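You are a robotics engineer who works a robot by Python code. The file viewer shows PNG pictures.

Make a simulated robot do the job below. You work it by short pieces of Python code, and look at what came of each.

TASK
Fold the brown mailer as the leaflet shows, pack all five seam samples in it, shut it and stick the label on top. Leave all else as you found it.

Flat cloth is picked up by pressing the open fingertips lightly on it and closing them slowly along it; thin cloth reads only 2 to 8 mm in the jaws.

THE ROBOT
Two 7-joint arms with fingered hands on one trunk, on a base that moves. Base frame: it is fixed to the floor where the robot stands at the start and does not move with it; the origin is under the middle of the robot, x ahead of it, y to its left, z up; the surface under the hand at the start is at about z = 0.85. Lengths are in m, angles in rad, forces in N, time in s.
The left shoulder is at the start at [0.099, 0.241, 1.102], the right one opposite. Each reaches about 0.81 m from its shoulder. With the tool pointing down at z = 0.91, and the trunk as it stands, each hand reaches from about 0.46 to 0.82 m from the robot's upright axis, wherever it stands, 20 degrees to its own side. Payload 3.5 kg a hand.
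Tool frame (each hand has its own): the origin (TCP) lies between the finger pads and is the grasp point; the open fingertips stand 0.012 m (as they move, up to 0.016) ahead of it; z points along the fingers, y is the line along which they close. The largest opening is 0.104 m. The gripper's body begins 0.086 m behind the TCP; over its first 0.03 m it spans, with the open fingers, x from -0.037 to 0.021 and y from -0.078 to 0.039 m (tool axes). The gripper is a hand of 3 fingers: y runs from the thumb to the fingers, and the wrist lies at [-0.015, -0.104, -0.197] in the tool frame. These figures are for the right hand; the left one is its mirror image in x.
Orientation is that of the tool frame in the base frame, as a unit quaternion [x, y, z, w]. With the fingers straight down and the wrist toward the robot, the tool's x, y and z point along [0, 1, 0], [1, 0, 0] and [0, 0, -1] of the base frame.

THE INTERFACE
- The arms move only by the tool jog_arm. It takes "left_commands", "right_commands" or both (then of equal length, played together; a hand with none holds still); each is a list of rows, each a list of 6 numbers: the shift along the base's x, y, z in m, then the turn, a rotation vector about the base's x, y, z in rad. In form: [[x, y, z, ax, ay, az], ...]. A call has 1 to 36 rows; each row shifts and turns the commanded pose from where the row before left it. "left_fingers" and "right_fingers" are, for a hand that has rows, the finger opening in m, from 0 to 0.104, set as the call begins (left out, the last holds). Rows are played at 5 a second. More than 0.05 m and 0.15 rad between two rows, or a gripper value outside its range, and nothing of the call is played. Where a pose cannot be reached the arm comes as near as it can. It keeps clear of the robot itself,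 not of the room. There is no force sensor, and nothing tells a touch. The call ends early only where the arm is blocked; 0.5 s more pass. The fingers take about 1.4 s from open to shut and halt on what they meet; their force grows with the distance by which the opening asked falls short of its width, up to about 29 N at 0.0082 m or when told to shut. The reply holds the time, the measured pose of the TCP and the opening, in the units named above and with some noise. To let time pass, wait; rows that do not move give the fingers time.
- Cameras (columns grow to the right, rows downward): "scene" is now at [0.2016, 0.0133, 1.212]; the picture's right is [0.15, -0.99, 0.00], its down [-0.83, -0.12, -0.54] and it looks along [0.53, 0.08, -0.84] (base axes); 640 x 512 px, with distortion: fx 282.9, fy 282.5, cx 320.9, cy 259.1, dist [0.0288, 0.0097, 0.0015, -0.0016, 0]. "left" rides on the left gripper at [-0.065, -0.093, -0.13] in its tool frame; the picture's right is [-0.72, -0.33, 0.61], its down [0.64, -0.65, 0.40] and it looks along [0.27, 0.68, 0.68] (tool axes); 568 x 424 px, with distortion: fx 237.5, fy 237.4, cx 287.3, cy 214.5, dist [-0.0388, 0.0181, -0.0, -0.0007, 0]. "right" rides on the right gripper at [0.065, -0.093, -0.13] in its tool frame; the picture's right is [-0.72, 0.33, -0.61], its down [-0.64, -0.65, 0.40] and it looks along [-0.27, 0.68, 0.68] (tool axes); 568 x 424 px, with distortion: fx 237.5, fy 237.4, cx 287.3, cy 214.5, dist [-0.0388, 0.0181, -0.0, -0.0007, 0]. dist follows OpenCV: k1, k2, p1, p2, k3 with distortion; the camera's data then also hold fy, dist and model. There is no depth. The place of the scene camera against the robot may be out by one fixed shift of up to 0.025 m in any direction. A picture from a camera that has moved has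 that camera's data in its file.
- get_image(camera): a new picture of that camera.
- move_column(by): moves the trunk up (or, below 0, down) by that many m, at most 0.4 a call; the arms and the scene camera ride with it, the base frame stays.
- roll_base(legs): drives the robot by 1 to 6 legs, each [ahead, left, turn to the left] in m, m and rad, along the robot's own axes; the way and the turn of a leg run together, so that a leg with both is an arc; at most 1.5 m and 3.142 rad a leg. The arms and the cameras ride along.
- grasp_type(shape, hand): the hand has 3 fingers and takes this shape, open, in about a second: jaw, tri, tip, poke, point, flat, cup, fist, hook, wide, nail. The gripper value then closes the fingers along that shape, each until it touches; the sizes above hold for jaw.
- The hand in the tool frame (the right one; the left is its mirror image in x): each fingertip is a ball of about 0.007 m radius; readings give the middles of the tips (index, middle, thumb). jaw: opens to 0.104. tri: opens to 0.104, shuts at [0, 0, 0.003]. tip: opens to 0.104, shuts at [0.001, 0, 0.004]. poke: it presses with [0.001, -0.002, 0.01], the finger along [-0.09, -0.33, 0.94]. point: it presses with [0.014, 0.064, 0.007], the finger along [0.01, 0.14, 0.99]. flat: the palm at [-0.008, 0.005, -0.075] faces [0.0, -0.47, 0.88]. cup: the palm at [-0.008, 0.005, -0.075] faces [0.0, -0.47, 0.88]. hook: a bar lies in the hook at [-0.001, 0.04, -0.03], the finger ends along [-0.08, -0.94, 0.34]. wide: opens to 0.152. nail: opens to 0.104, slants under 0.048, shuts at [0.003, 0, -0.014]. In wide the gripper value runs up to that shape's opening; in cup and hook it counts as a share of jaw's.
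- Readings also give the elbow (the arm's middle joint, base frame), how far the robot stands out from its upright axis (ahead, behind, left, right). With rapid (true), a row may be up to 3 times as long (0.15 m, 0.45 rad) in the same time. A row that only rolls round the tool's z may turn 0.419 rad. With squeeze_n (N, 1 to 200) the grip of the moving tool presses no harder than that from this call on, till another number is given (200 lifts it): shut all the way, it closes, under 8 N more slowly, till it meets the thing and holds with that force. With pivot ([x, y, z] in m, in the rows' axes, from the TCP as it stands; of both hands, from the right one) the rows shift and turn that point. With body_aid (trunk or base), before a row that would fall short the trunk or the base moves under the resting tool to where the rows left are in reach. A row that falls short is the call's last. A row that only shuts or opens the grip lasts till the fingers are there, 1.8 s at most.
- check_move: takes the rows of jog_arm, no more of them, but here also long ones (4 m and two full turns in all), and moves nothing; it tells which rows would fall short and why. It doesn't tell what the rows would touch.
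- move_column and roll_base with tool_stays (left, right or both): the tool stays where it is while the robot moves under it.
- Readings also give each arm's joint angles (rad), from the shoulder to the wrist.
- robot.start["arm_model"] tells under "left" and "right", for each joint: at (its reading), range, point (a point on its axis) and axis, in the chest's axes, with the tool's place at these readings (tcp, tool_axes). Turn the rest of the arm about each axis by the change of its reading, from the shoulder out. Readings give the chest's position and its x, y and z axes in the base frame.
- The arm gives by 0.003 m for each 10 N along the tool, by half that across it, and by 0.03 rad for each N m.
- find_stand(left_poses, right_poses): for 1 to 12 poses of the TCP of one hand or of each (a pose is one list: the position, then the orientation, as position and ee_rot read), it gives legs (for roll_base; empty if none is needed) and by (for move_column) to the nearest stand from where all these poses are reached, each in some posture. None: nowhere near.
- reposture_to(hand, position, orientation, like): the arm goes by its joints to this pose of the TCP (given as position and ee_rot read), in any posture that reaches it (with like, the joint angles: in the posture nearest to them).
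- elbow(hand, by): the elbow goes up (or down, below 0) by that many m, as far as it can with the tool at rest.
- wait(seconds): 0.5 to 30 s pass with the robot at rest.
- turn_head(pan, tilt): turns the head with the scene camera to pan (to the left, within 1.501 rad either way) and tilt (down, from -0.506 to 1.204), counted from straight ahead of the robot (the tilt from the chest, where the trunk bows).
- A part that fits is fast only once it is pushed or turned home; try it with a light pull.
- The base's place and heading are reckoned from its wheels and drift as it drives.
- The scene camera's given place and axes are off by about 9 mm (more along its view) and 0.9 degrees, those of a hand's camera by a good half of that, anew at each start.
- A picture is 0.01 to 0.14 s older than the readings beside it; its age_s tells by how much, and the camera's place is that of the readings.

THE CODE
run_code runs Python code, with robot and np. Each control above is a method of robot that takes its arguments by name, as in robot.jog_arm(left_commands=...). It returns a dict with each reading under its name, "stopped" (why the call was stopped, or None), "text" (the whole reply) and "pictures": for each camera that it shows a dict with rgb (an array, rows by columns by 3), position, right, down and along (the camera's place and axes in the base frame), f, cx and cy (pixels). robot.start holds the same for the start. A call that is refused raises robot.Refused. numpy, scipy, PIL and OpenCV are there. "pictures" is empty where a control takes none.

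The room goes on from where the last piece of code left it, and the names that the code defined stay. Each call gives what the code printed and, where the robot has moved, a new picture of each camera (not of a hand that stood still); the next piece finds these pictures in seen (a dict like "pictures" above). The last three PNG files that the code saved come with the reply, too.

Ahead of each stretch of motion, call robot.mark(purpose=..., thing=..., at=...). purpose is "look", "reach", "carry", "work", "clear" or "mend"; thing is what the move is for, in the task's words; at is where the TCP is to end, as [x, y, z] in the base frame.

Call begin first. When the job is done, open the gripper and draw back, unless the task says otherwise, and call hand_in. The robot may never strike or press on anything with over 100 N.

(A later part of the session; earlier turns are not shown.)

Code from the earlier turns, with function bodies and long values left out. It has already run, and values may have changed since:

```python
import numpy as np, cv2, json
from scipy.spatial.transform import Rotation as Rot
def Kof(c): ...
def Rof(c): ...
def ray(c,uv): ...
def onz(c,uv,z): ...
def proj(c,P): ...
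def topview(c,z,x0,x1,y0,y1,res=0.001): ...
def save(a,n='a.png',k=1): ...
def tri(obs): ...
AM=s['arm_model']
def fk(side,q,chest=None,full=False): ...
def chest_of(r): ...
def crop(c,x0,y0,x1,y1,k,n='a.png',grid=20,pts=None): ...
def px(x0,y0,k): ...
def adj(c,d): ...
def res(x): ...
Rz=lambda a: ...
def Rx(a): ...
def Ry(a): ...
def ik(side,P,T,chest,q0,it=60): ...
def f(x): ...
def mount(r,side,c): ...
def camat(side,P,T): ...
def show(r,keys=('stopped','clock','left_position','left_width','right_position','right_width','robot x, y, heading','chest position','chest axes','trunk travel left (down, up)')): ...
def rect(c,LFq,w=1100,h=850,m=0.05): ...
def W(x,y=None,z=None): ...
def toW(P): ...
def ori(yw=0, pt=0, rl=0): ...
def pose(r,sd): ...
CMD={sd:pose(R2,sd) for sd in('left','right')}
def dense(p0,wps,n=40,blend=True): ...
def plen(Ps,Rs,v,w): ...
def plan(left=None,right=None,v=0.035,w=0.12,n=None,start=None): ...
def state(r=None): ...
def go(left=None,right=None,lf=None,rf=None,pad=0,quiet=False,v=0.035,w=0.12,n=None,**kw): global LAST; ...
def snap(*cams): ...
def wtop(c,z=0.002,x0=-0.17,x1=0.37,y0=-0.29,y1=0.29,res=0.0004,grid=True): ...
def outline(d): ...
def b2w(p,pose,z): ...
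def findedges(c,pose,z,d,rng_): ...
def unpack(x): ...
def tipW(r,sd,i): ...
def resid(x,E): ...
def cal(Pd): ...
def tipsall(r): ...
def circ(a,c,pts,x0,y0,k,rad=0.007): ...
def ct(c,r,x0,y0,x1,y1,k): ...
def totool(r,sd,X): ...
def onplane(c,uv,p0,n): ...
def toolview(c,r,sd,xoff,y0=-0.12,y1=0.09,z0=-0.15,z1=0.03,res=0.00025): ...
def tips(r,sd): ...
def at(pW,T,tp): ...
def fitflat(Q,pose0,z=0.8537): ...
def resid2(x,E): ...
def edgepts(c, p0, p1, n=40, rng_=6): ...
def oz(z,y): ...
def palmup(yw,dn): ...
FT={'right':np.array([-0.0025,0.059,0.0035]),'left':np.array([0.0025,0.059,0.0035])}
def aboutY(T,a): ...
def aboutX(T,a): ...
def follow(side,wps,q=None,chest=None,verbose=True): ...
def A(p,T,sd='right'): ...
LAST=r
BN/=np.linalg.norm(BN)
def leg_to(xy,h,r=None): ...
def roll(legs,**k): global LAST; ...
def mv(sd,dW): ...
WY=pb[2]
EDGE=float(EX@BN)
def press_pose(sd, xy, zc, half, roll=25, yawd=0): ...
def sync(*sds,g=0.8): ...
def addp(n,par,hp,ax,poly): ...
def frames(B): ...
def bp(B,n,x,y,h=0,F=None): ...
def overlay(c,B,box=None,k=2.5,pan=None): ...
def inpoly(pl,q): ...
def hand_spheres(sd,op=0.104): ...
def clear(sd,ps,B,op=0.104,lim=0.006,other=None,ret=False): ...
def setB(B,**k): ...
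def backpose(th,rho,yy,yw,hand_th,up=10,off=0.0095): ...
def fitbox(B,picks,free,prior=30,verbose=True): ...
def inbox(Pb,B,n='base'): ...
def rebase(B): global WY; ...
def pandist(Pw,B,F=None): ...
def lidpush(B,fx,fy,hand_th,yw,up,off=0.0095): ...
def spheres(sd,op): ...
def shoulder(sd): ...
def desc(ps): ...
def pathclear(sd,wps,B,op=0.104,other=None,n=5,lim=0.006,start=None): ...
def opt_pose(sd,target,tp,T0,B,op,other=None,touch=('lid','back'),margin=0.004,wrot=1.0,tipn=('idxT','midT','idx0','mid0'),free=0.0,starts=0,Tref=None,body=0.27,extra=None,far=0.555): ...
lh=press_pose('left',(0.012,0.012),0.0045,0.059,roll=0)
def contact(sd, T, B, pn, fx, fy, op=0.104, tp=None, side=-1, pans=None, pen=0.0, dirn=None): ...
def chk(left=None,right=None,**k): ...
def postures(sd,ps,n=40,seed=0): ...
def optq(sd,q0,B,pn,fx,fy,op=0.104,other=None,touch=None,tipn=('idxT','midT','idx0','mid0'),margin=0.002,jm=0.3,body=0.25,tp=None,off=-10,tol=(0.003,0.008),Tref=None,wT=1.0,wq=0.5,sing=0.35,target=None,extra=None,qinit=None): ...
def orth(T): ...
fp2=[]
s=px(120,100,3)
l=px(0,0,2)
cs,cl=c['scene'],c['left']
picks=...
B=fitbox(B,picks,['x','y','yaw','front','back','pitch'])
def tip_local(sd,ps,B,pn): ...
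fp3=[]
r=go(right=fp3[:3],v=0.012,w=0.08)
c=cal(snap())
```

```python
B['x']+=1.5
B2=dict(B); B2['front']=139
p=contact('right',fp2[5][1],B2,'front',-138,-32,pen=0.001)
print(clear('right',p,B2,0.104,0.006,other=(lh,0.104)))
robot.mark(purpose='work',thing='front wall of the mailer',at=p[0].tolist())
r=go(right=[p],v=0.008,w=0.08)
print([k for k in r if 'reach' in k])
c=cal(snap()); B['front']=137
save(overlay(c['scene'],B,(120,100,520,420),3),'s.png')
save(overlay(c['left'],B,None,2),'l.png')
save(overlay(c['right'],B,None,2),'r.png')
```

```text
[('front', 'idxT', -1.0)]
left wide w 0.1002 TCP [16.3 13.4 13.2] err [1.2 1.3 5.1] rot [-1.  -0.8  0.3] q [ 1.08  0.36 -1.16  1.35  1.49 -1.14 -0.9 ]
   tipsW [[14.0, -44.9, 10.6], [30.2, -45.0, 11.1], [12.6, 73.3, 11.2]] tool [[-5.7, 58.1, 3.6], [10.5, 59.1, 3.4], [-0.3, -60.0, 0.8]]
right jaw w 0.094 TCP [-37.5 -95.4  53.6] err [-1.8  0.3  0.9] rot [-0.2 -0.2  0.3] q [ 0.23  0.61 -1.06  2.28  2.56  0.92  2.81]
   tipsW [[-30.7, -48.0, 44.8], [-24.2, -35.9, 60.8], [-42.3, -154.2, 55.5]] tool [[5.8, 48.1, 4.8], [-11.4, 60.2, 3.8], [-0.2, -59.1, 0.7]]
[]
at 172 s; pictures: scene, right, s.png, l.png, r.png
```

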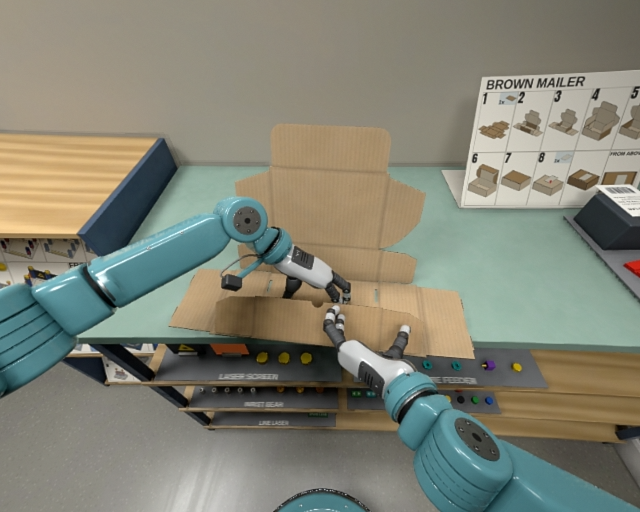

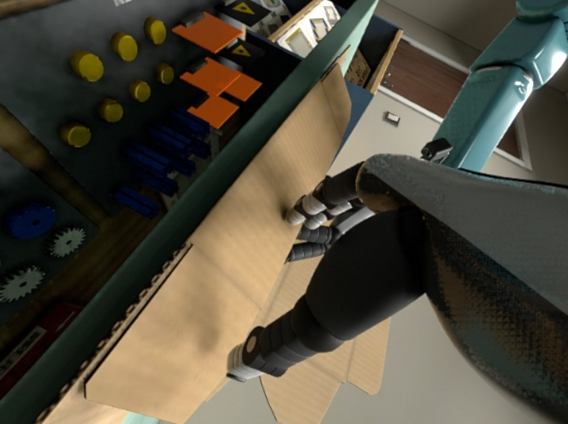

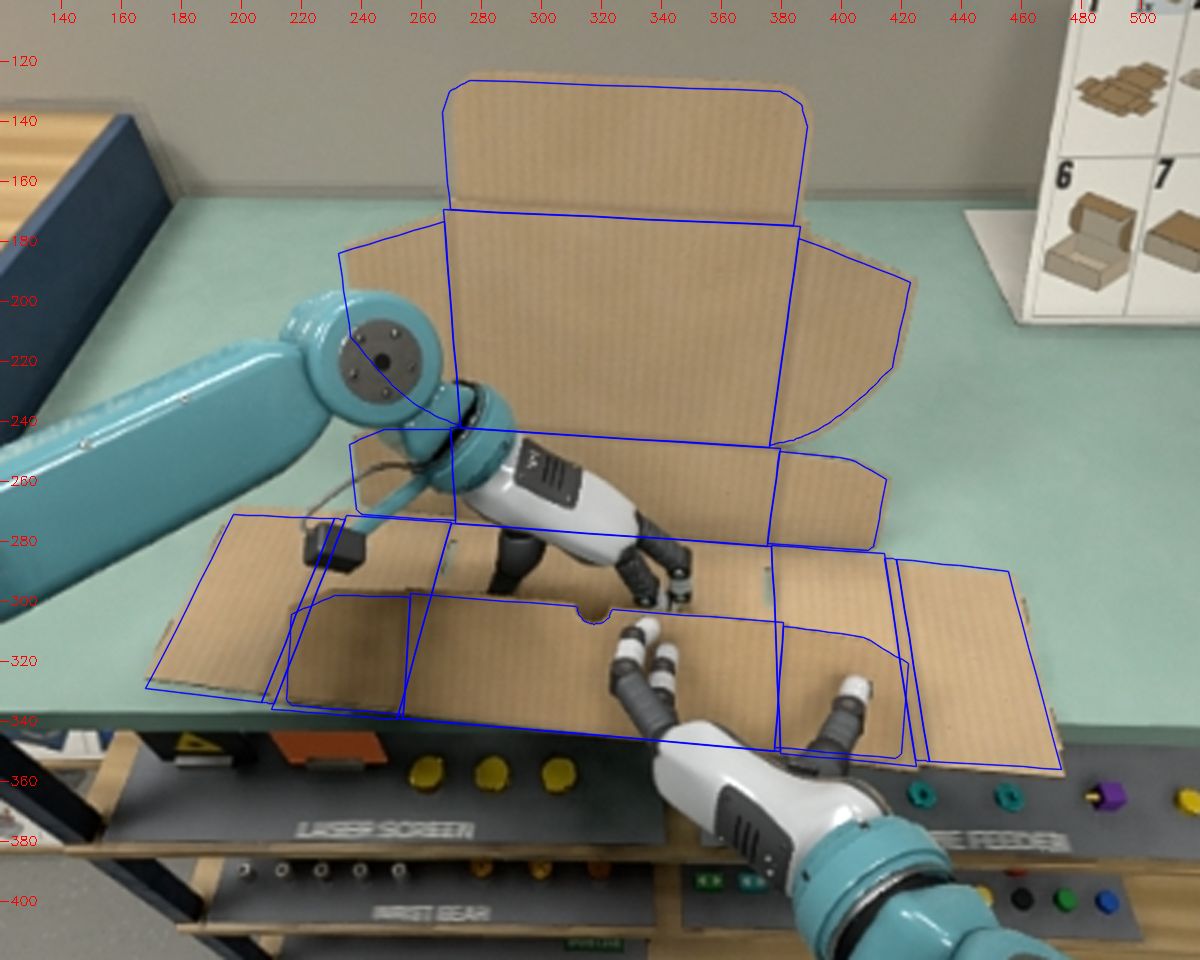

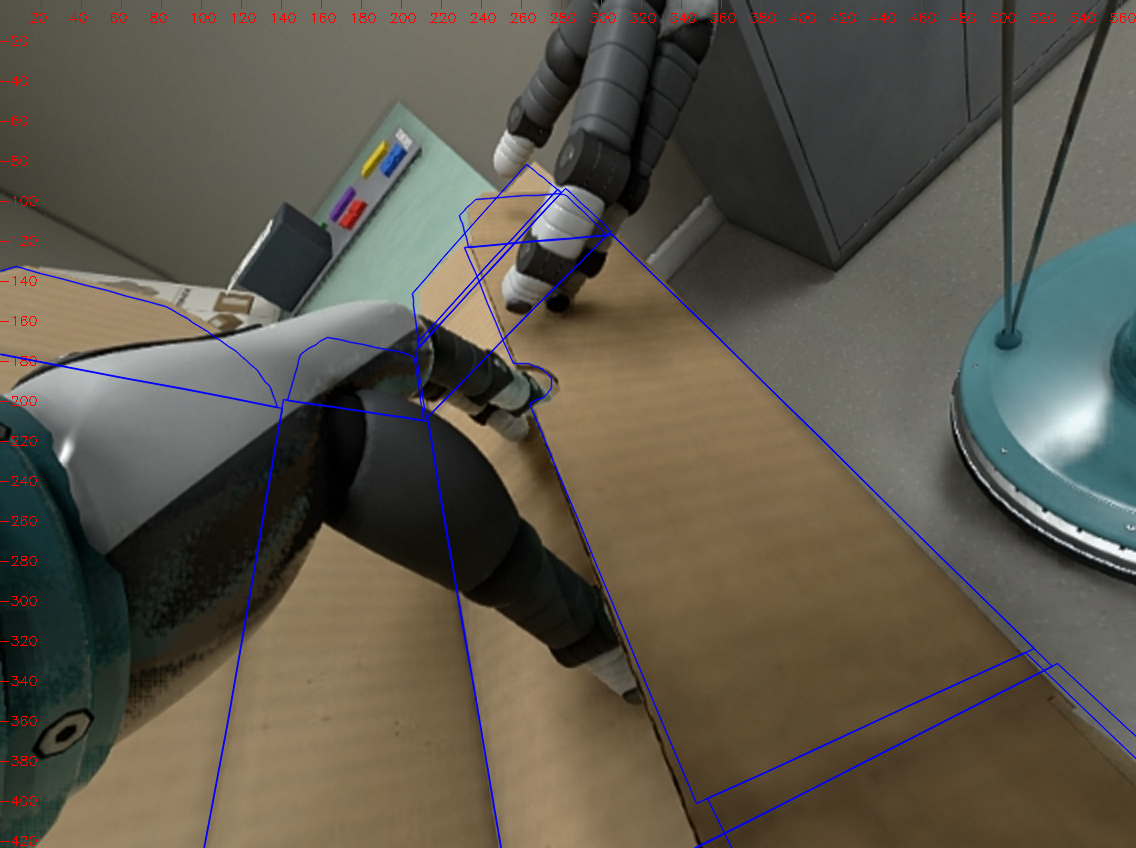

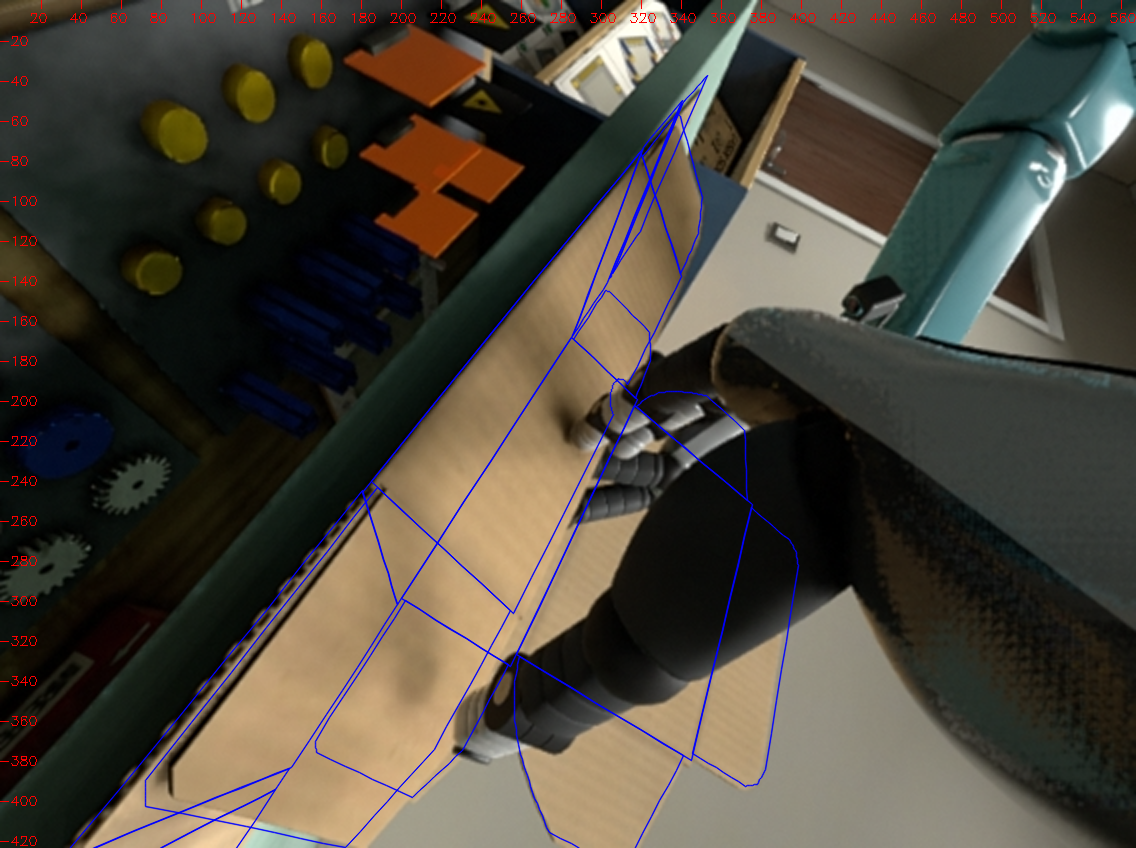

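```python
B0=dict(B); B=fitbox(B,[(c['scene'],'innerL',-70,278,px(120,100,3)(152,680)),(c['scene'],'innerR',-70,-278,px(120,100,3)(1062,774)),(c['scene'],'innerR',70,-278,px(120,100,3)(1020,574)),(c['scene'],'wingL',271,174.7,px(120,100,3)(346,246)),(c['scene'],'wingR',271,-174.7,px(120,100,3)(916,279)),(c['left'],'front',-143,0,px(0,0,2)(558,384))],['x','y','yaw','front','back'])
```

```text
{'x': 10.6, 'y': -4.8, 'yaw': 2.7, 'front': 139.4, 'back': 66.3} res [[-0.3, 0.4], [0.8, 0.3], [-2.2, 0.4], [1.1, 0.8], [0.0, 0.9], [-5.3, 0.2]]
at 172 s; pictures: none, as the robot has not moved
```

```python
B=rebase(B) or B
print({k:round(float(v),1) for k,v in B.items() if v}, np.degrees(WY))
def edge_x(y): 
    p0=W([0,y,0]); return (EDGE-p0@BN)/((Rz(WY)@np.array([1,0,0]))@BN)
print([round(edge_x(y),3) for y in(-.27,-.2,0,.2,.27)])
q=np.array(LAST['right_joint angles']); lhm=pose(LAST,'left'); ear=[]
Tref=Rz(WY)@oz([0.55,0.1,-0.83],[0.1,1,0])
```

```text
{'front': 139.4, 'back': 66.3, 'lid': 4.5} -30.130327129780884
[np.float64(-0.038), np.float64(-0.045), np.float64(-0.064), np.float64(-0.084), np.float64(-0.091)]
at 172 s; pictures: none, as the robot has not moved
```

```python
def sweep(sd,q,B,pn,angs,fx,fy,op=0.104,other=None,Tref=None,wT=1.0,mod=None,**k):
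    out=[]
    for i,a in enumerate(angs):
        B2=dict(B); B2[pn]=a
        if mod: B2.update(mod(a))
        Tr=Tref[i] if isinstance(Tref,list) else Tref
        q,ps,co=optq(sd,q,B2,pn,fx[i] if np.ndim(fx) else fx,fy[i] if np.ndim(fy) else fy,op=op,other=other,Tref=Tr,wT=wT,**k)
        print(a,round(co,1),desc(ps),q.round(2),tip_local(sd,ps,B2,pn),clear(sd,ps,B2,op,0.006,other=other))
        out.append(ps)
    return out,q
Bf=dict(B); Bf['front']=78
q=np.array(LAST['right_joint angles'])
Tr=[oz([0.6,0.1,-0.8],[0.1,1,0]),oz([0.5,0.2,-0.8],[0.1,1,0]),oz([0.4,0.3,-0.85],[0.1,1,0]),oz([0.3,0.3,-0.9],[0.1,1,0]),oz([0.2,0.3,-0.9],[0.1,1,0]),oz([0.1,0.2,-0.9],[0.1,1,0])]
ef,qe=sweep('right',q,Bf,'earFR',[0,35,70,100,125,150],-115,-170,other=(lhm,0.104),Tref=Tr,wT=2,wq=0.3)
```

```text
0 1.5 ('P', [-111.0, -227.0, 37.0], 'z', [0.92, -0.17, -0.36], 'y', [0.18, 0.98, -0.01]) [-0.63  0.69 -0.26  2.41  2.56  0.32  2.71] [-114.8 -169.4  -12.5] [('earFR', 'midT', -1.1)]
35 1.2 ('P', [-86.0, -219.0, 36.0], 'z', [0.87, -0.27, -0.41], 'y', [0.35, 0.93, 0.14]) [-0.55  0.46 -0.28  2.36  2.57  0.37  2.71] [-115.  -169.6  -10.7] [('earFR', 'midT', -0.7)]
70 1.9 ('P', [-53.0, -199.0, 44.0], 'z', [0.93, -0.18, -0.32], 'y', [0.22, 0.97, 0.1]) [-0.38  0.57 -0.37  2.29  2.58  0.34  2.72] [-115.  -169.4  -11.2] [('earFR', 'mid1', 1.6)]
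100 4.3 ('P', [-29.0, -177.0, 56.0], 'z', [0.98, 0.02, -0.2], 'y', [-0.04, 1.0, -0.08]) [-0.09  0.86 -0.59  2.24  2.6   0.31  2.74] [-115.  -169.3  -14.7] [('earFR', 'mid1', 0.8)]
125 11.0 ('P', [-16.0, -153.0, 61.0], 'z', [0.95, 0.25, -0.19], 'y', [-0.28, 0.94, -0.18]) [ 0.31  1.05 -0.94  2.17  2.66  0.18  2.8 ] [-115.  -169.   -18.4] [('earFR', 'mid2', 0.1)]
150 32.5 ('P', [-36.0, -164.0, 62.0], 'z', [0.91, 0.37, -0.21], 'y', [-0.42, 0.86, -0.3]) [ 0.56  1.21 -1.21  2.21  2.66  0.11  2.8 ] [-115.1 -128.6  -22.3] [('front', 'mid1', 0.8), ('earFR', 'mid1', -0.7)]
at 172 s; pictures: none, as the robot has not moved
```

```python
print(AM['right']['range'])
print('shoulder',toW(shoulder('right')) if True else '')
for q0 in ([0.5,0.3,-0.8,1.9,0.8,-0.8,-0.3],[0.3,0.5,-0.6,2.0,-0.3,-0.6,0.3]):
    print(q0); ef,qe=sweep('right',np.array(q0,float),Bf,'earFR',[0,35,70,100,125,150],-115,-170,other=(lhm,0.104),Tref=Tr,wT=2,wq=0.3)
```

```text
[[-1.15192, 2.96706], [-0.40143, 2.56563], [-2.56563, 2.56563], [0.03491, 2.51327], [-2.86234, 2.86234], [-2.00713, 2.00713], [-3.00197, 3.00197]]
shoulder [-0.3883 -0.2819  0.3706]
[0.5, 0.3, -0.8, 1.9, 0.8, -0.8, -0.3]
0 1.3 ('P', [-100.0, -229.0, 34.0], 'z', [0.89, 0.04, -0.46], 'y', [-0.02, 1.0, 0.04]) [-0.61  0.66 -0.02  2.37  0.96 -0.35 -1.77] [-115.  -169.9  -13.2] [('earFR', 'midT', -1.2)]
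35 0.5 ('P', [-77.0, -219.0, 23.0], 'z', [0.7, 0.16, -0.7], 'y', [0.19, 0.9, 0.39]) [-0.45  0.6   0.01  2.26  1.2  -0.48 -1.43] [-115.  -170.   -11.7] [('earFR', 'midT', -0.9)]
70 0.2 ('P', [-44.0, -197.0, 32.0], 'z', [0.65, 0.2, -0.73], 'y', [0.08, 0.94, 0.33]) [-0.21  0.65 -0.08  2.2   1.17 -0.67 -1.34] [-115.  -169.9  -10. ] [('earFR', 'midT', 0.7), ('innerR', 'thT', 2.0)]
100 0.2 ('P', [-30.0, -170.0, 34.0], 'z', [0.47, 0.31, -0.82], 'y', [-0.02, 0.94, 0.35]) [ 0.07  0.67 -0.2   2.05  1.36 -0.9  -1.31] [-115.1 -169.8  -11.4] [('earFR', 'idxT', -0.3), ('innerR', 'thT', 2.0), ('bench', 'thT', 4.2)]
125 0.7 ('P', [-29.0, -148.0, 34.0], 'z', [0.23, 0.36, -0.9], 'y', [-0.1, 0.93, 0.35]) [ 0.34  0.67 -0.37  1.87  1.52 -1.11 -1.25] [-115.2 -169.6  -13. ] [('earFR', 'idxT', -0.8), ('sideR', 'thT', 4.1), ('stripR', 'thT', 1.9), ('innerR', 'thT', 2.0), ('bench', 'thT', 4.1)]
150 1.1 ('P', [-26.0, -125.0, 39.0], 'z', [-0.09, 0.19, -0.98], 'y', [-0.37, 0.9, 0.22]) [ 0.79  0.53 -0.67  1.5   1.63 -1.52 -1.25] [-115.  -170.   -12.9] [('earFR', 'idxT', -1.1)]
[0.3, 0.5, -0.6, 2.0, -0.3, -0.6, 0.3]
0 1.2 ('P', [-105.0, -228.0, 32.0], 'z', [0.91, -0.02, -0.42], 'y', [0.06, 0.99, 0.09]) [-0.42  1.11 -0.52  2.35 -1.14 -0.41  0.5 ] [-115.  -169.9  -12.9] [('earFR', 'midT', -1.2)]
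35 0.5 ('P', [-80.0, -219.0, 25.0], 'z', [0.69, 0.1, -0.71], 'y', [0.24, 0.9, 0.36]) [-0.09  1.23 -0.69  2.31 -0.78 -0.35  0.87] [-115.  -170.   -11.6] [('earFR', 'midT', -0.9)]
70 0.5 ('P', [-61.0, -190.0, 26.0], 'z', [0.56, 0.19, -0.8], 'y', [0.36, 0.82, 0.44]) [ 0.17  1.18 -0.85  2.27 -0.39 -0.35  0.79] [-115.  -169.1  -10.4] [('earFR', 'idxT', -0.5), ('innerR', 'thT', 2.0)]
100 1.6 ('P', [-57.0, -164.0, 31.0], 'z', [0.34, 0.28, -0.9], 'y', [0.44, 0.8, 0.42]) [ 0.46  1.16 -1.    2.22  0.38 -0.33  0.39] [-115.1 -169.1  -13.9] [('earFR', 'idxT', -0.8), ('stripR', 'thT', 4.2), ('innerR', 'thT', 2.0)]
125 2.0 ('P', [-58.0, -141.0, 33.0], 'z', [0.15, 0.34, -0.93], 'y', [0.43, 0.82, 0.37]) [ 0.68  1.11 -1.13  2.13  1.05 -0.36 -0.06] [-115.1 -169.6  -15. ] [('earFR', 'idxT', -1.4), ('sideR', 'thT', 2.0)]
150 1.3 ('P', [-38.0, -129.0, 40.0], 'z', [-0.1, 0.19, -0.98], 'y', [-0.15, 0.97, 0.2]) [ 1.02  0.81 -1.17  1.67  1.88 -1.04 -1.06] [-115.1 -169.9  -14. ] [('earFR', 'idxT', -1.3)]
at 172 s; pictures: none, as the robot has not moved
```

```python
def jclear(sd,qa,qb,B,op=0.104,other=None,n=25,lim=0.02):
    chs=chest_of(LAST); worst={}; rxy=np.array(LAST['robot x, y, heading'][:2]); mb=9
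    for t in np.linspace(0,1,n):
        q=qa+t*(qb-qa); ps=fk(sd,q,chs); dd,nm=clear(sd,ps,B,op,other=other,ret=True)
        for k,v in dd.items():
            i=np.argmin(v)
            if v[i]<lim and (k not in worst or v[i]*1000<worst[k][0]): worst[k]=(round(float(v[i])*1000),nm[i],round(t,2))
        nm,Cn,rs=spheres(sd,op); mb=min(mb,(np.linalg.norm((ps[0]+Cn@ps[1].T)[:,:2]-rxy,axis=1)-rs).min())
    return worst,round(mb,3)
Br=dict(B); Br['front']=72
q=np.array(LAST['right_joint angles']); rel=[]
T0=CMD['right'][1]
for a in (120,100,80):
    B2=dict(B); B2['front']=a
    q,ps,co=optq('right',q,B2,'front',-138,-40,other=(lhm,0.104),Tref=T0,wT=2,wq=0.5,sing=0.2); rel.append(ps); print(a,round(co,1),desc(ps),q.round(2))
for tg in ([-0.115,-0.07,0.085],[-0.11,-0.13,0.15]):
    q,ps,co=optq('right',q,Br,'front',0,0,other=(lhm,0.104),Tref=oz([.85,-.1,-.5],[0.1,1,0]),wT=2,wq=0.5,target=np.array(tg),touch=('x',),sing=0.2); rel.append(ps); print(round(co,1),desc(ps),q.round(2))
qA=q.copy()
for tg in ([-0.12,-0.19,0.07],[-0.12,-0.19,0.10],[-0.11,-0.19,0.13]):
    qB,pB,co=optq('right',np.array([-0.5,0.66,-0.02,2.3,0.96,-0.45,-1.6]),Br,'front',0,0,other=(lhm,0.104),Tref=oz([.75,.05,-.65],[0,1,0]),wT=2,wq=0.5,target=np.array(tg),touch=('x',)); print(round(co,1),desc(pB),qB.round(2),jclear('right',qA,qB,Br,other=(lhm,0.104)))
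```

```text
120 0.0 ('P', [-65.0, -98.0, 62.0], 'z', [0.93, -0.12, -0.34], 'y', [0.12, 0.99, -0.04]) [ 0.1   0.62 -0.95  2.34  2.56  0.85  2.7 ]
100 0.0 ('P', [-82.0, -99.0, 63.0], 'z', [0.94, -0.04, -0.34], 'y', [0.05, 1.0, 0.02]) [-0.02  0.65 -0.87  2.37  2.56  0.69  2.7 ]
80 0.4 ('P', [-95.0, -98.0, 71.0], 'z', [0.99, 0.07, -0.12], 'y', [-0.1, 0.97, -0.2]) [-0.    0.76 -0.95  2.37  2.43  0.6   2.55]
0.4 ('P', [-120.0, -127.0, 72.0], 'z', [0.96, 0.04, -0.28], 'y', [0.02, 0.98, 0.2]) [-0.49  0.55 -0.48  2.39  2.47  0.19  2.7 ]
0.8 ('P', [-110.0, -185.0, 128.0], 'z', [1.0, 0.08, -0.05], 'y', [-0.06, 0.94, 0.33]) [-0.67  0.44 -0.09  2.38  2.56 -0.3   2.7 ]
0.3 ('P', [-121.0, -247.0, 56.0], 'z', [0.85, 0.17, -0.49], 'y', [-0.06, 0.97, 0.23]) [-0.8   1.34 -0.13  2.36  1.31  0.34 -1.67] ({'earFR': (0, 'idxT', np.float64(0.29))}, np.float64(0.252))
0.5 ('P', [-121.0, -246.0, 80.0], 'z', [0.91, 0.17, -0.38], 'y', [-0.05, 0.95, 0.32]) [-0.86  1.17 -0.05  2.36  0.96  0.38 -1.42] ({'earFR': (0, 'midT', np.float64(0.38))}, np.float64(0.248))
0.3 ('P', [-99.0, -247.0, 117.0], 'z', [0.67, 0.34, -0.65], 'y', [-0.26, 0.94, 0.23]) [-0.46  0.81  0.38  2.37  1.73 -0.91 -1.79] ({}, np.float64(0.256))
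at 172 s; pictures: none, as the robot has not moved
```

```python
q=np.array([-0.0,0.76,-0.95,2.37,2.43,0.6,2.55]); rel=rel[:3]
for tg in ([-0.118,-0.06,0.085],[-0.122,-0.10,0.135]):
    q,ps,co=optq('right',q,Br,'front',0,0,other=(lhm,0.104),Tref=oz([.98,.1,-.1],[-0.1,1,0]),wT=2,wq=0.5,target=np.array(tg),touch=('x',),sing=0.25,margin=0.006); rel.append(ps); print(round(co,1),desc(ps),q.round(2))
pathclear('right',rel[3:],Br,start=rel[2])
r=chk(right=rel,v=0.02,w=0.1)
if 'every row' in r['text']:
    robot.mark(purpose='clear',thing='front wall of the mailer',at=rel[-1][0].tolist())
    r=go(right=rel,v=0.02,w=0.1)
    c=cal(snap()); B['front']=72
    save(overlay(c['scene'],B,(120,100,520,420),3),'s.png')
    save(overlay(c['left'],B,None,2),'l.png')
```

```text
0.1 ('P', [-117.0, -119.0, 85.0], 'z', [0.99, 0.08, -0.08], 'y', [-0.09, 1.0, -0.04]) [-0.39  0.66 -0.6   2.38  2.2   0.24  2.7 ]
0.2 ('P', [-114.0, -158.0, 125.0], 'z', [0.98, 0.19, 0.04], 'y', [-0.2, 0.97, 0.13]) [-0.6   0.56 -0.18  2.37  2.41 -0.27  2.67]
0.0 [('front', 'midT', -5.5), ('earFR', 'th0', 5.0)]
0.2 [('front', 'midT', -7.0), ('earFR', 'th0', 5.8)]
0.4 [('front', 'midT', -1.7)]
0.6 [('front', 'idxT', 3.6)]
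every row is in reach
left wide w 0.1003 TCP [ 6.6 18.2 13. ] err [1.3 1.4 4.9] rot [-0.9 -0.6  0.3] q [ 1.08  0.35 -1.16  1.35  1.49 -1.14 -0.9 ]
   tipsW [[1.5, -40.0, 10.4], [17.7, -40.9, 10.8], [5.7, 78.1, 11.1]] tool [[-5.7, 58.1, 3.6], [10.5, 59.1, 3.4], [-0.3, -60.0, 0.8]]
right jaw w 0.0975 TCP [-113.  -157.   125.9] err [0.8 0.7 1. ] rot [-0.3 -0.  -0.1] q [-0.62  0.45 -0.12  2.37  2.14 -0.36  2.9 ]
   tipsW [[-121.4, -98.1, 127.6], [-120.8, -100.6, 144.0], [-100.9, -214.5, 119.0]] tool [[5.6, 59.2, 3.1], [-11.0, 58.6, 3.8], [-0.2, -59.1, 0.7]]
at 179 s; pictures: scene, right, s.png, l.png
```

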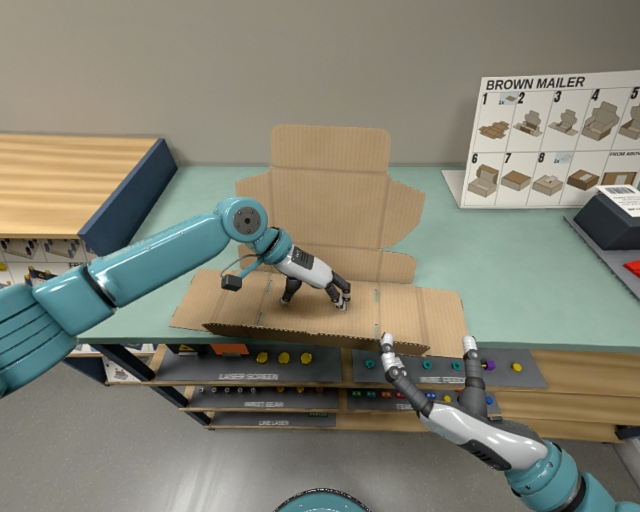

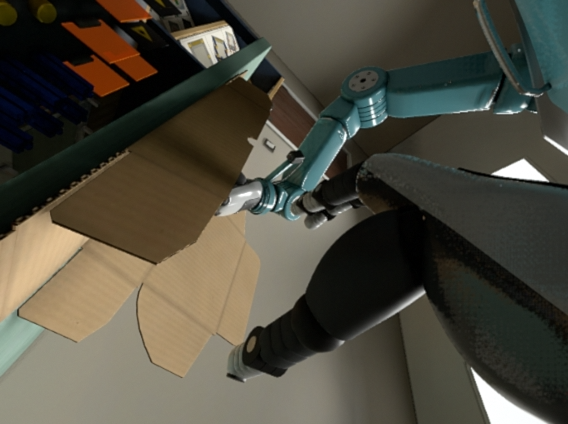

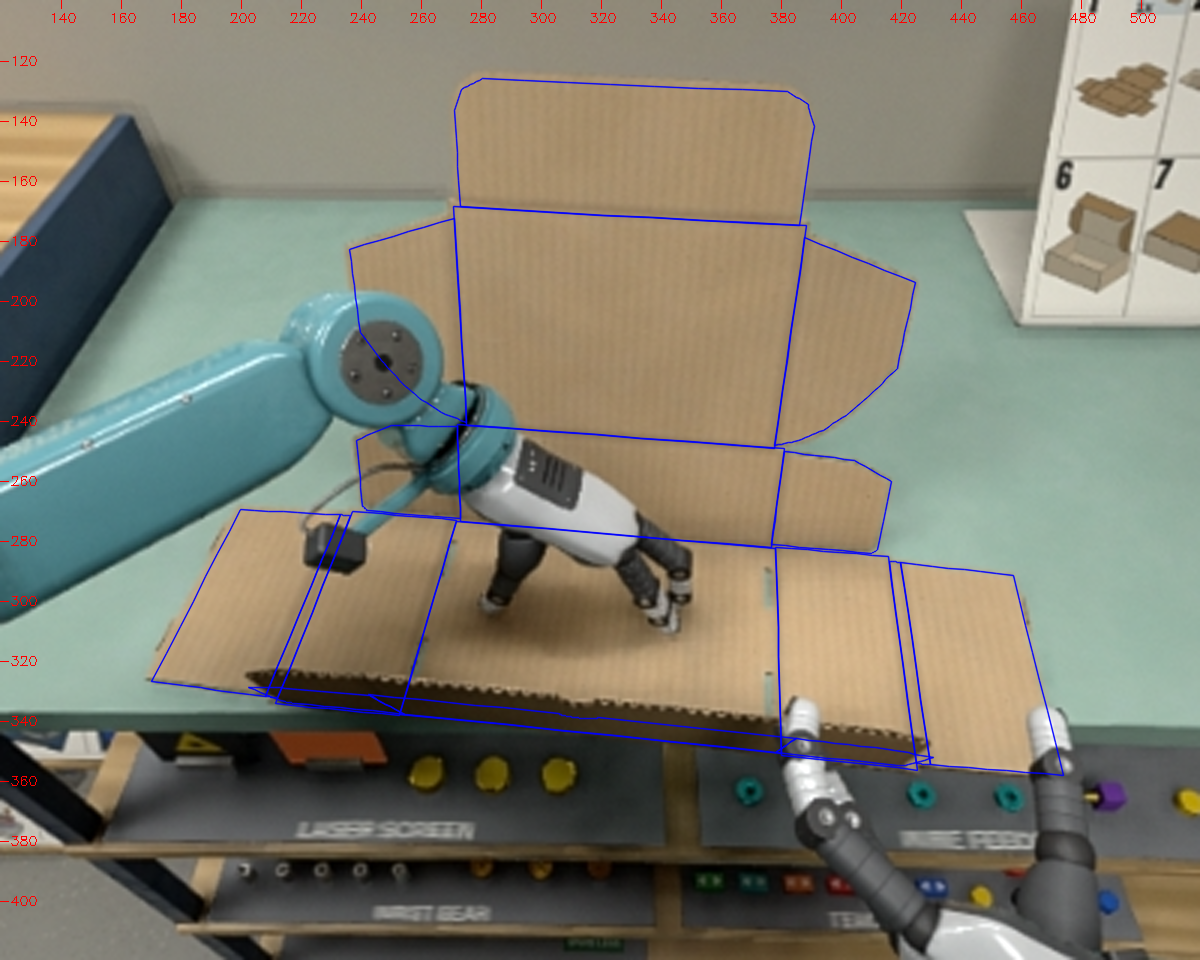

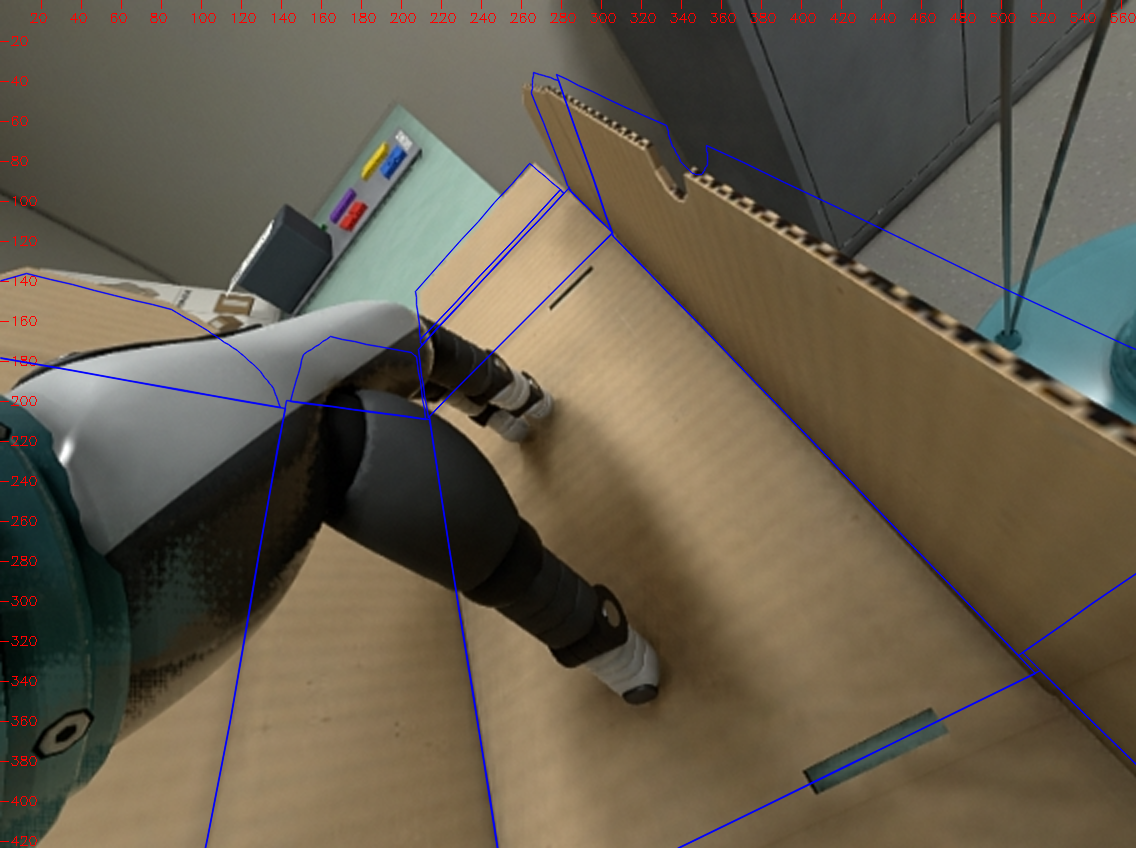

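```python
a=wtop(c['scene'],0.003,-0.12,0.12,-0.30,0.30,0.0005); save(a,'s.png')
a=wtop(c['left'],0.003,-0.12,0.12,-0.30,0.30,0.0005); save(a,'l.png')
save(overlay(c['right'],setB(B,front=79),None,2),'r.png')
```

```text
at 179 s; pictures: s.png, l.png, r.png
```

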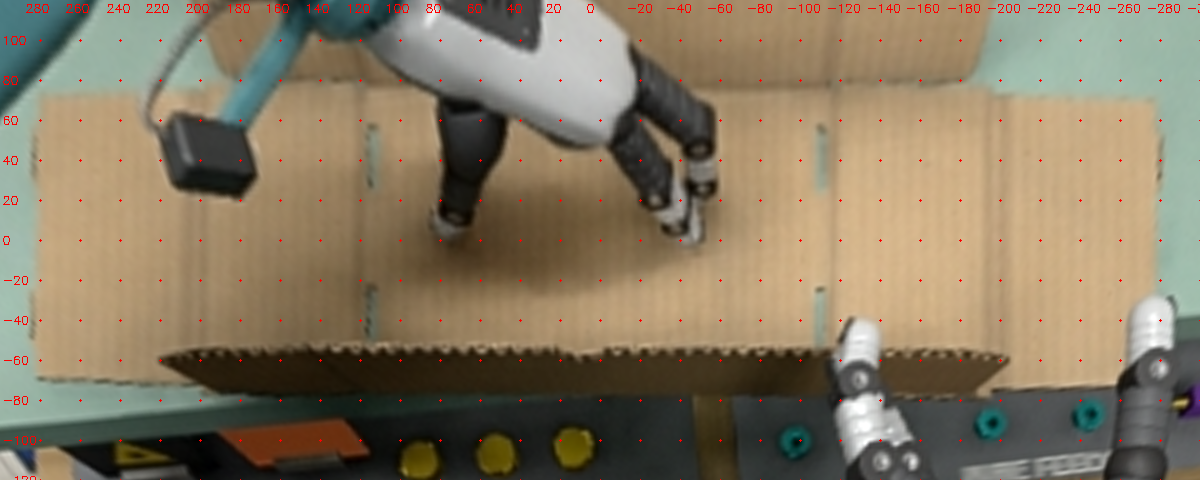

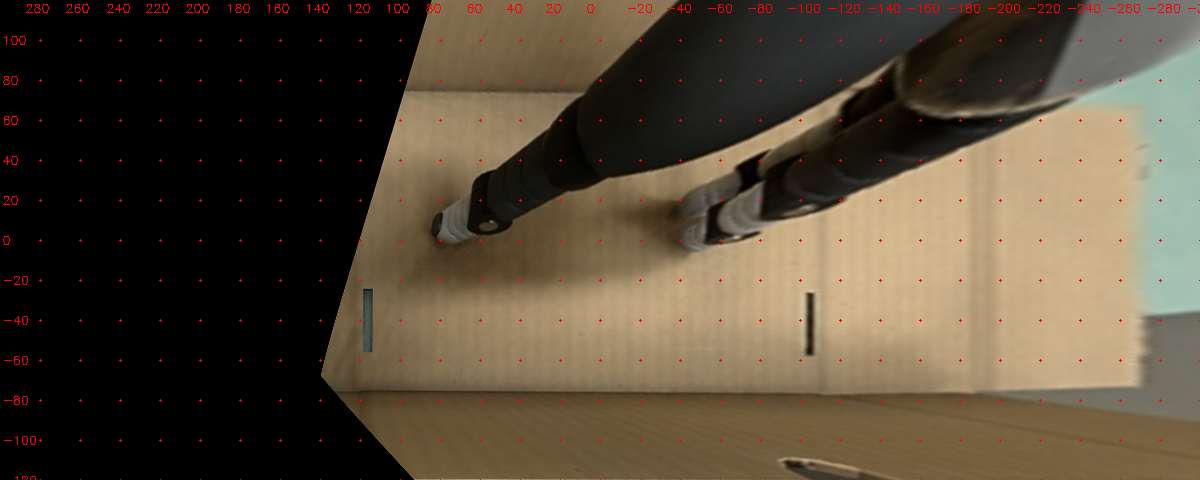

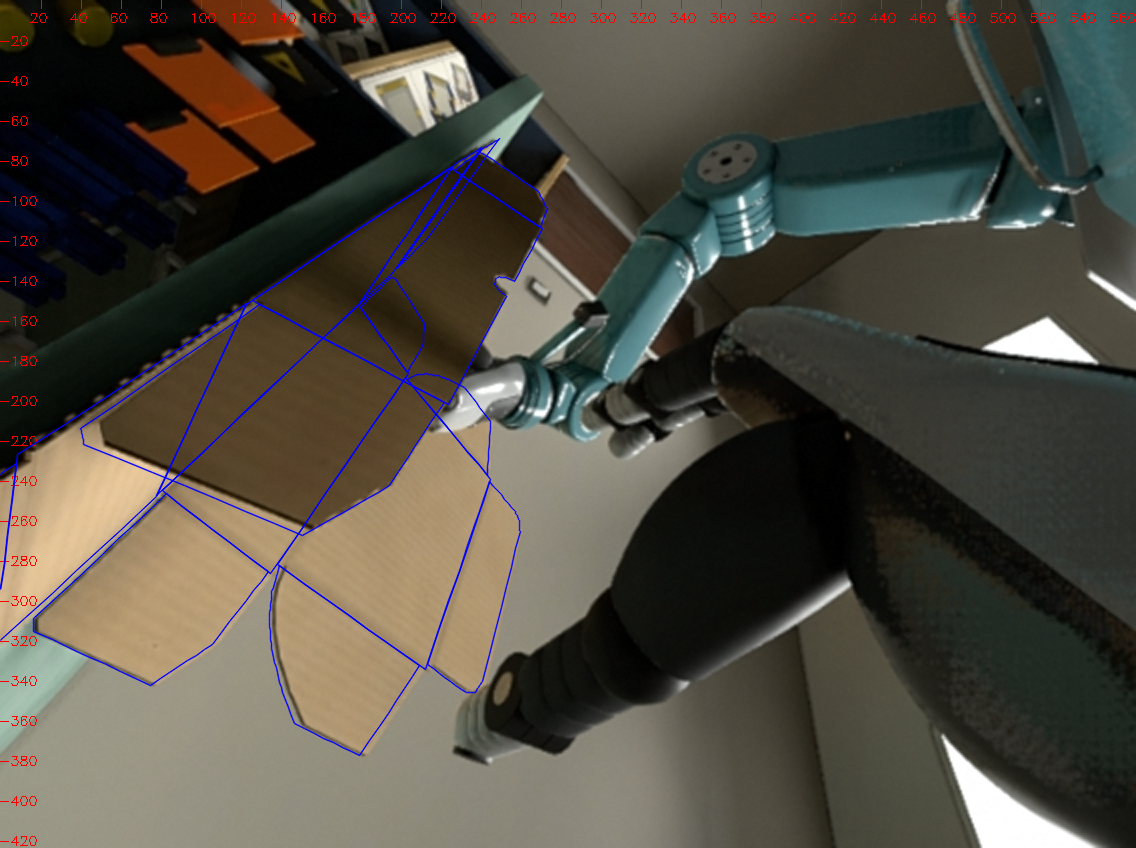

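```python
B['y']=4; B['front']=79; B['back']=67; B=rebase(B)
qA=np.array(LAST['right_joint angles']); lhm=pose(LAST,'left')
for tg,q0 in (([-0.115,-0.18,0.10],[-0.5,0.66,-0.02,2.3,0.96,-0.45,-1.4]),([-0.115,-0.18,0.075],[-0.5,0.66,-0.02,2.3,0.96,-0.45,-1.4]),([-0.115,-0.18,0.12],[-0.5,0.66,-0.02,2.3,0.96,-0.45,-1.4])):
    qB,pB,co=optq('right',np.array(q0),B,'front',0,0,other=(lhm,0.104),Tref=oz([.8,.1,-.6],[0,1,0.1]),wT=2,wq=1.0,target=np.array(tg),touch=('x',)); print(round(co,1),desc(pB),qB.round(2),jclear('right',qA,qB,B,other=(lhm,0.104),lim=0.05))
```

```text
0.6 ('P', [-109.0, -237.0, 85.0], 'z', [0.67, 0.31, -0.68], 'y', [-0.17, 0.95, 0.27]) [-0.54  0.78  0.28  2.38  1.62 -0.77 -1.76] ({'front': (39, 'idx1', np.float64(0.17)), 'earFR': (34, 'idxT', np.float64(1.0))}, np.float64(0.257))
0.4 ('P', [-112.0, -238.0, 62.0], 'z', [0.69, 0.24, -0.68], 'y', [-0.11, 0.97, 0.23]) [-0.59  0.8   0.2   2.38  1.51 -0.63 -1.74] ({'front': (35, 'idx1', np.float64(0.21)), 'earFR': (18, 'midT', np.float64(1.0))}, np.float64(0.257))
0.7 ('P', [-107.0, -236.0, 103.0], 'z', [0.65, 0.35, -0.67], 'y', [-0.2, 0.93, 0.29]) [-0.49  0.77  0.32  2.38  1.7  -0.85 -1.76] ({'front': (42, 'idx1', np.float64(0.17)), 'earFR': (42, 'idx1', np.float64(0.21))}, np.float64(0.257))
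at 179 s; pictures: none, as the robot has not moved
```

```python
def repost(sd,ps,q):
    global LAST
    r=robot.reposture_to(hand=sd,position=ps[0].tolist(),orientation=Rot.from_matrix(ps[1]).as_quat().tolist(),like=np.array(q).tolist()); LAST=r
    print(r['stopped'], r['text'][:200]); CMD[sd]=ps if not r['stopped'] else pose(r,sd); state(); return r
qB,pB,co=optq('right',np.array([-0.5,0.66,-0.02,2.3,0.96,-0.45,-1.4]),B,'front',0,0,other=(lhm,0.104),Tref=oz([.8,.1,-.6],[0,1,0.1]),wT=2,wq=1.0,target=np.array([-0.115,-0.18,0.10]),touch=('x',))
robot.mark(purpose='reach',thing='right front ear of the mailer',at=pB[0].tolist())
r=repost('right',pB,qB)
```

```text
None clock: 185.2
left_position: [0.5189, 0.1707, 0.864]
left_ee_rot: [0.967, -0.255, 0.003, 0.01]
left_width: 0.1008
left_shape: wide
left_fingertips: [[-0.0057, 0.0581, 0.0036], [0.0105, 0.0591, 0.0034],
left wide w 0.1008 TCP [ 6.5 14.1 13. ] err [1.2 1.4 4.9] rot [-0.9 -0.6  0.3] q [ 1.08  0.35 -1.16  1.35  1.49 -1.14 -0.9 ]
   tipsW [[1.4, -44.1, 10.4], [17.6, -44.9, 10.8], [5.6, 74.1, 11.1]] tool [[-5.7, 58.1, 3.6], [10.5, 59.1, 3.4], [-0.3, -60.0, 0.8]]
right jaw w 0.0975 TCP [-110.6 -238.    83.7] err [-1.3 -1.1 -1.2] rot [-0.2  0.1 -0. ] q [-0.53  0.78  0.27  2.39  1.61 -0.78 -1.74]
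   tipsW [[-122.4, -180.4, 93.4], [-109.8, -181.9, 104.1], [-100.1, -293.9, 67.8]] tool [[5.6, 59.2, 3.1], [-11.0, 58.6, 3.8], [-0.2, -59.1, 0.7]]
at 186 s; pictures: scene, right
```

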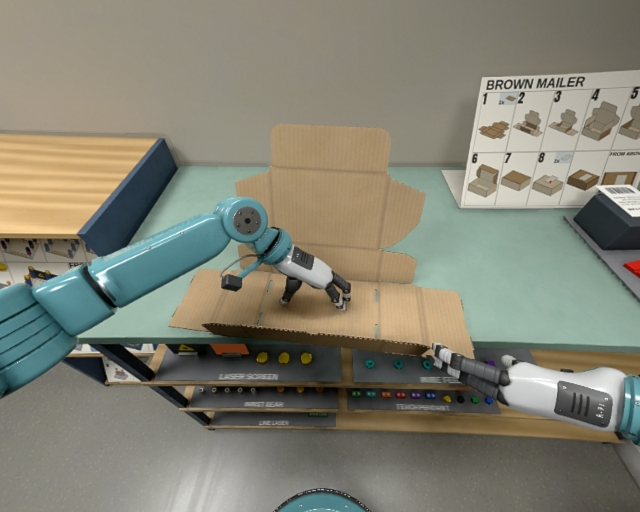

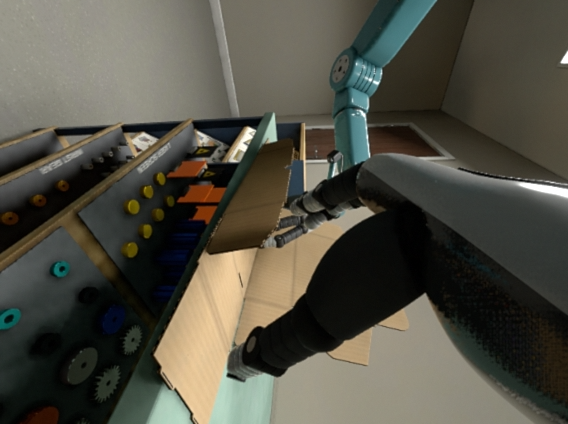

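```python
def thumb_up(zmin,op=0.104):
    return lambda P,T:[max(0,zmin-toW(P+T@np.array([0,-0.007-op/2,0.002]))[2])/0.002]
q=np.array(LAST['right_joint angles'])
Tr=[oz([0.75,0.1,-0.65],[0,1,0.1]),oz([0.65,0.15,-0.75],[0.1,1,0]),oz([0.55,0.15,-0.8],[0.1,1,0]),oz([0.4,0.15,-0.9],[0.1,1,0]),oz([0.2,0.15,-0.95],[0.0,1,0]),oz([0.0,0.1,-1],[-0.2,1,0])]
fr=lambda a:{'front':np.interp(a,[0,35,70,100,125,150],[81,88,85,80,77,75])}
ef,qe=sweep('right',q,B,'earFR',[0,35,70,100,125,148],-110,-168,other=(lhm,0.104),Tref=Tr,wT=2,wq=0.3,mod=fr,extra=thumb_up(0.022))
pre=(ef[0][0]+Rz(WY)@np.array([-0.014,0,0.004]),ef[0][1])
pathclear('right',[pre],B)
chk(right=[pre]+ef,v=0.02,w=0.1);
```

```text
0 0.6 ('P', [-95.0, -227.0, 28.0], 'z', [0.94, 0.06, -0.34], 'y', [-0.03, 1.0, 0.08]) [-0.62  0.41  0.05  2.26  1.52 -0.43 -2.54] [-110.  -168.   -12.1] [('earFR', 'midT', -1.0)]
35 0.4 ('P', [-62.0, -223.0, 30.0], 'z', [0.84, 0.03, -0.54], 'y', [0.04, 0.99, 0.12]) [-0.42  0.31  0.1   2.3   1.04 -0.75 -1.87] [-110.1 -168.   -11.6] [('earFR', 'midT', -0.8)]
70 0.1 ('P', [-36.0, -200.0, 32.0], 'z', [0.69, 0.1, -0.72], 'y', [0.01, 0.99, 0.15]) [-0.15  0.39  0.02  2.24  0.97 -1.01 -1.49] [-110. -168.  -10.] [('earFR', 'midT', -0.4)]
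100 0.1 ('P', [-20.0, -172.0, 36.0], 'z', [0.42, 0.26, -0.87], 'y', [-0.18, 0.96, 0.2]) [ 0.2   0.48 -0.11  1.99  1.24 -1.31 -1.41] [-110.1 -168.   -10.7] [('earFR', 'idxT', 0.9)]
125 0.4 ('P', [-19.0, -148.0, 37.0], 'z', [0.14, 0.27, -0.95], 'y', [-0.29, 0.93, 0.22]) [ 0.5   0.51 -0.34  1.73  1.42 -1.48 -1.31] [-110.1 -167.9  -11.6] [('earFR', 'idxT', -0.5)]
148 0.5 ('P', [-19.0, -125.0, 43.0], 'z', [-0.1, 0.06, -0.99], 'y', [-0.5, 0.86, 0.1]) [ 0.85  0.39 -0.63  1.4   1.47 -1.75 -1.29] [-110.  -168.   -11.7] [('earFR', 'idxT', -0.9)]
every row is in reach
at 188 s; pictures: scene
```

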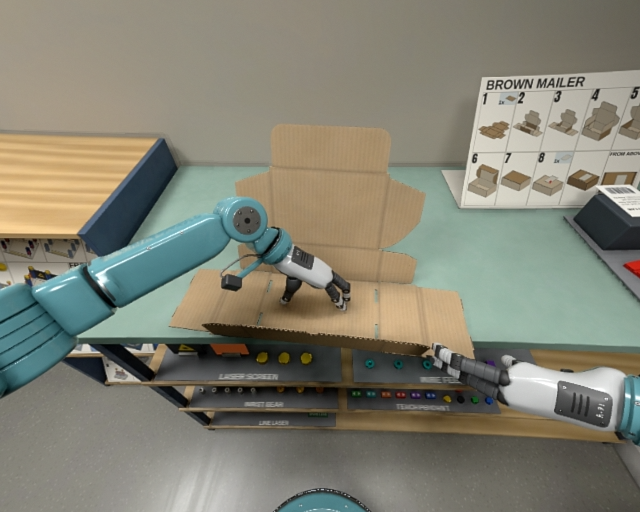

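```python
robot.mark(purpose='reach',thing='right front ear of the mailer',at=pre[0].tolist())
go(right=[pre],v=0.025,w=0.12,quiet=True)
robot.mark(purpose='work',thing='right front ear of the mailer',at=ef[2][0].tolist())
r=go(right=ef[:3],v=0.014,w=0.1)
c=cal(snap()); B.update(earFR=70,front=85)
save(overlay(c['scene'],B,(250,200,500,400),4),'s.png')
save(overlay(c['left'],B,None,2),'l.png')
save(overlay(c['right'],B,None,2),'r.png')
```

```text
left wide w 0.1003 TCP [ 6.4 13.9 13.1] err [1.1 1.2 5. ] rot [-0.9 -0.6  0.3] q [ 1.08  0.35 -1.16  1.35  1.49 -1.14 -0.9 ]
   tipsW [[1.3, -44.3, 10.5], [17.5, -45.1, 10.9], [5.5, 73.9, 11.2]] tool [[-5.7, 58.1, 3.6], [10.5, 59.1, 3.4], [-0.3, -60.0, 0.8]]
right jaw w 0.0975 TCP [ -35.9 -200.8   33.6] err [ 0.1 -1.2  1.3] rot [-0.   0.1 -0.1] q [-0.14  0.38  0.02  2.24  0.96 -1.03 -1.49]
   tipsW [[-36.8, -141.3, 36.4], [-24.3, -143.7, 47.1], [-36.2, -259.1, 24.4]] tool [[5.6, 59.2, 3.1], [-11.0, 58.6, 3.8], [-0.2, -59.1, 0.7]]
at 195 s; pictures: scene, right, s.png, l.png, r.png
```

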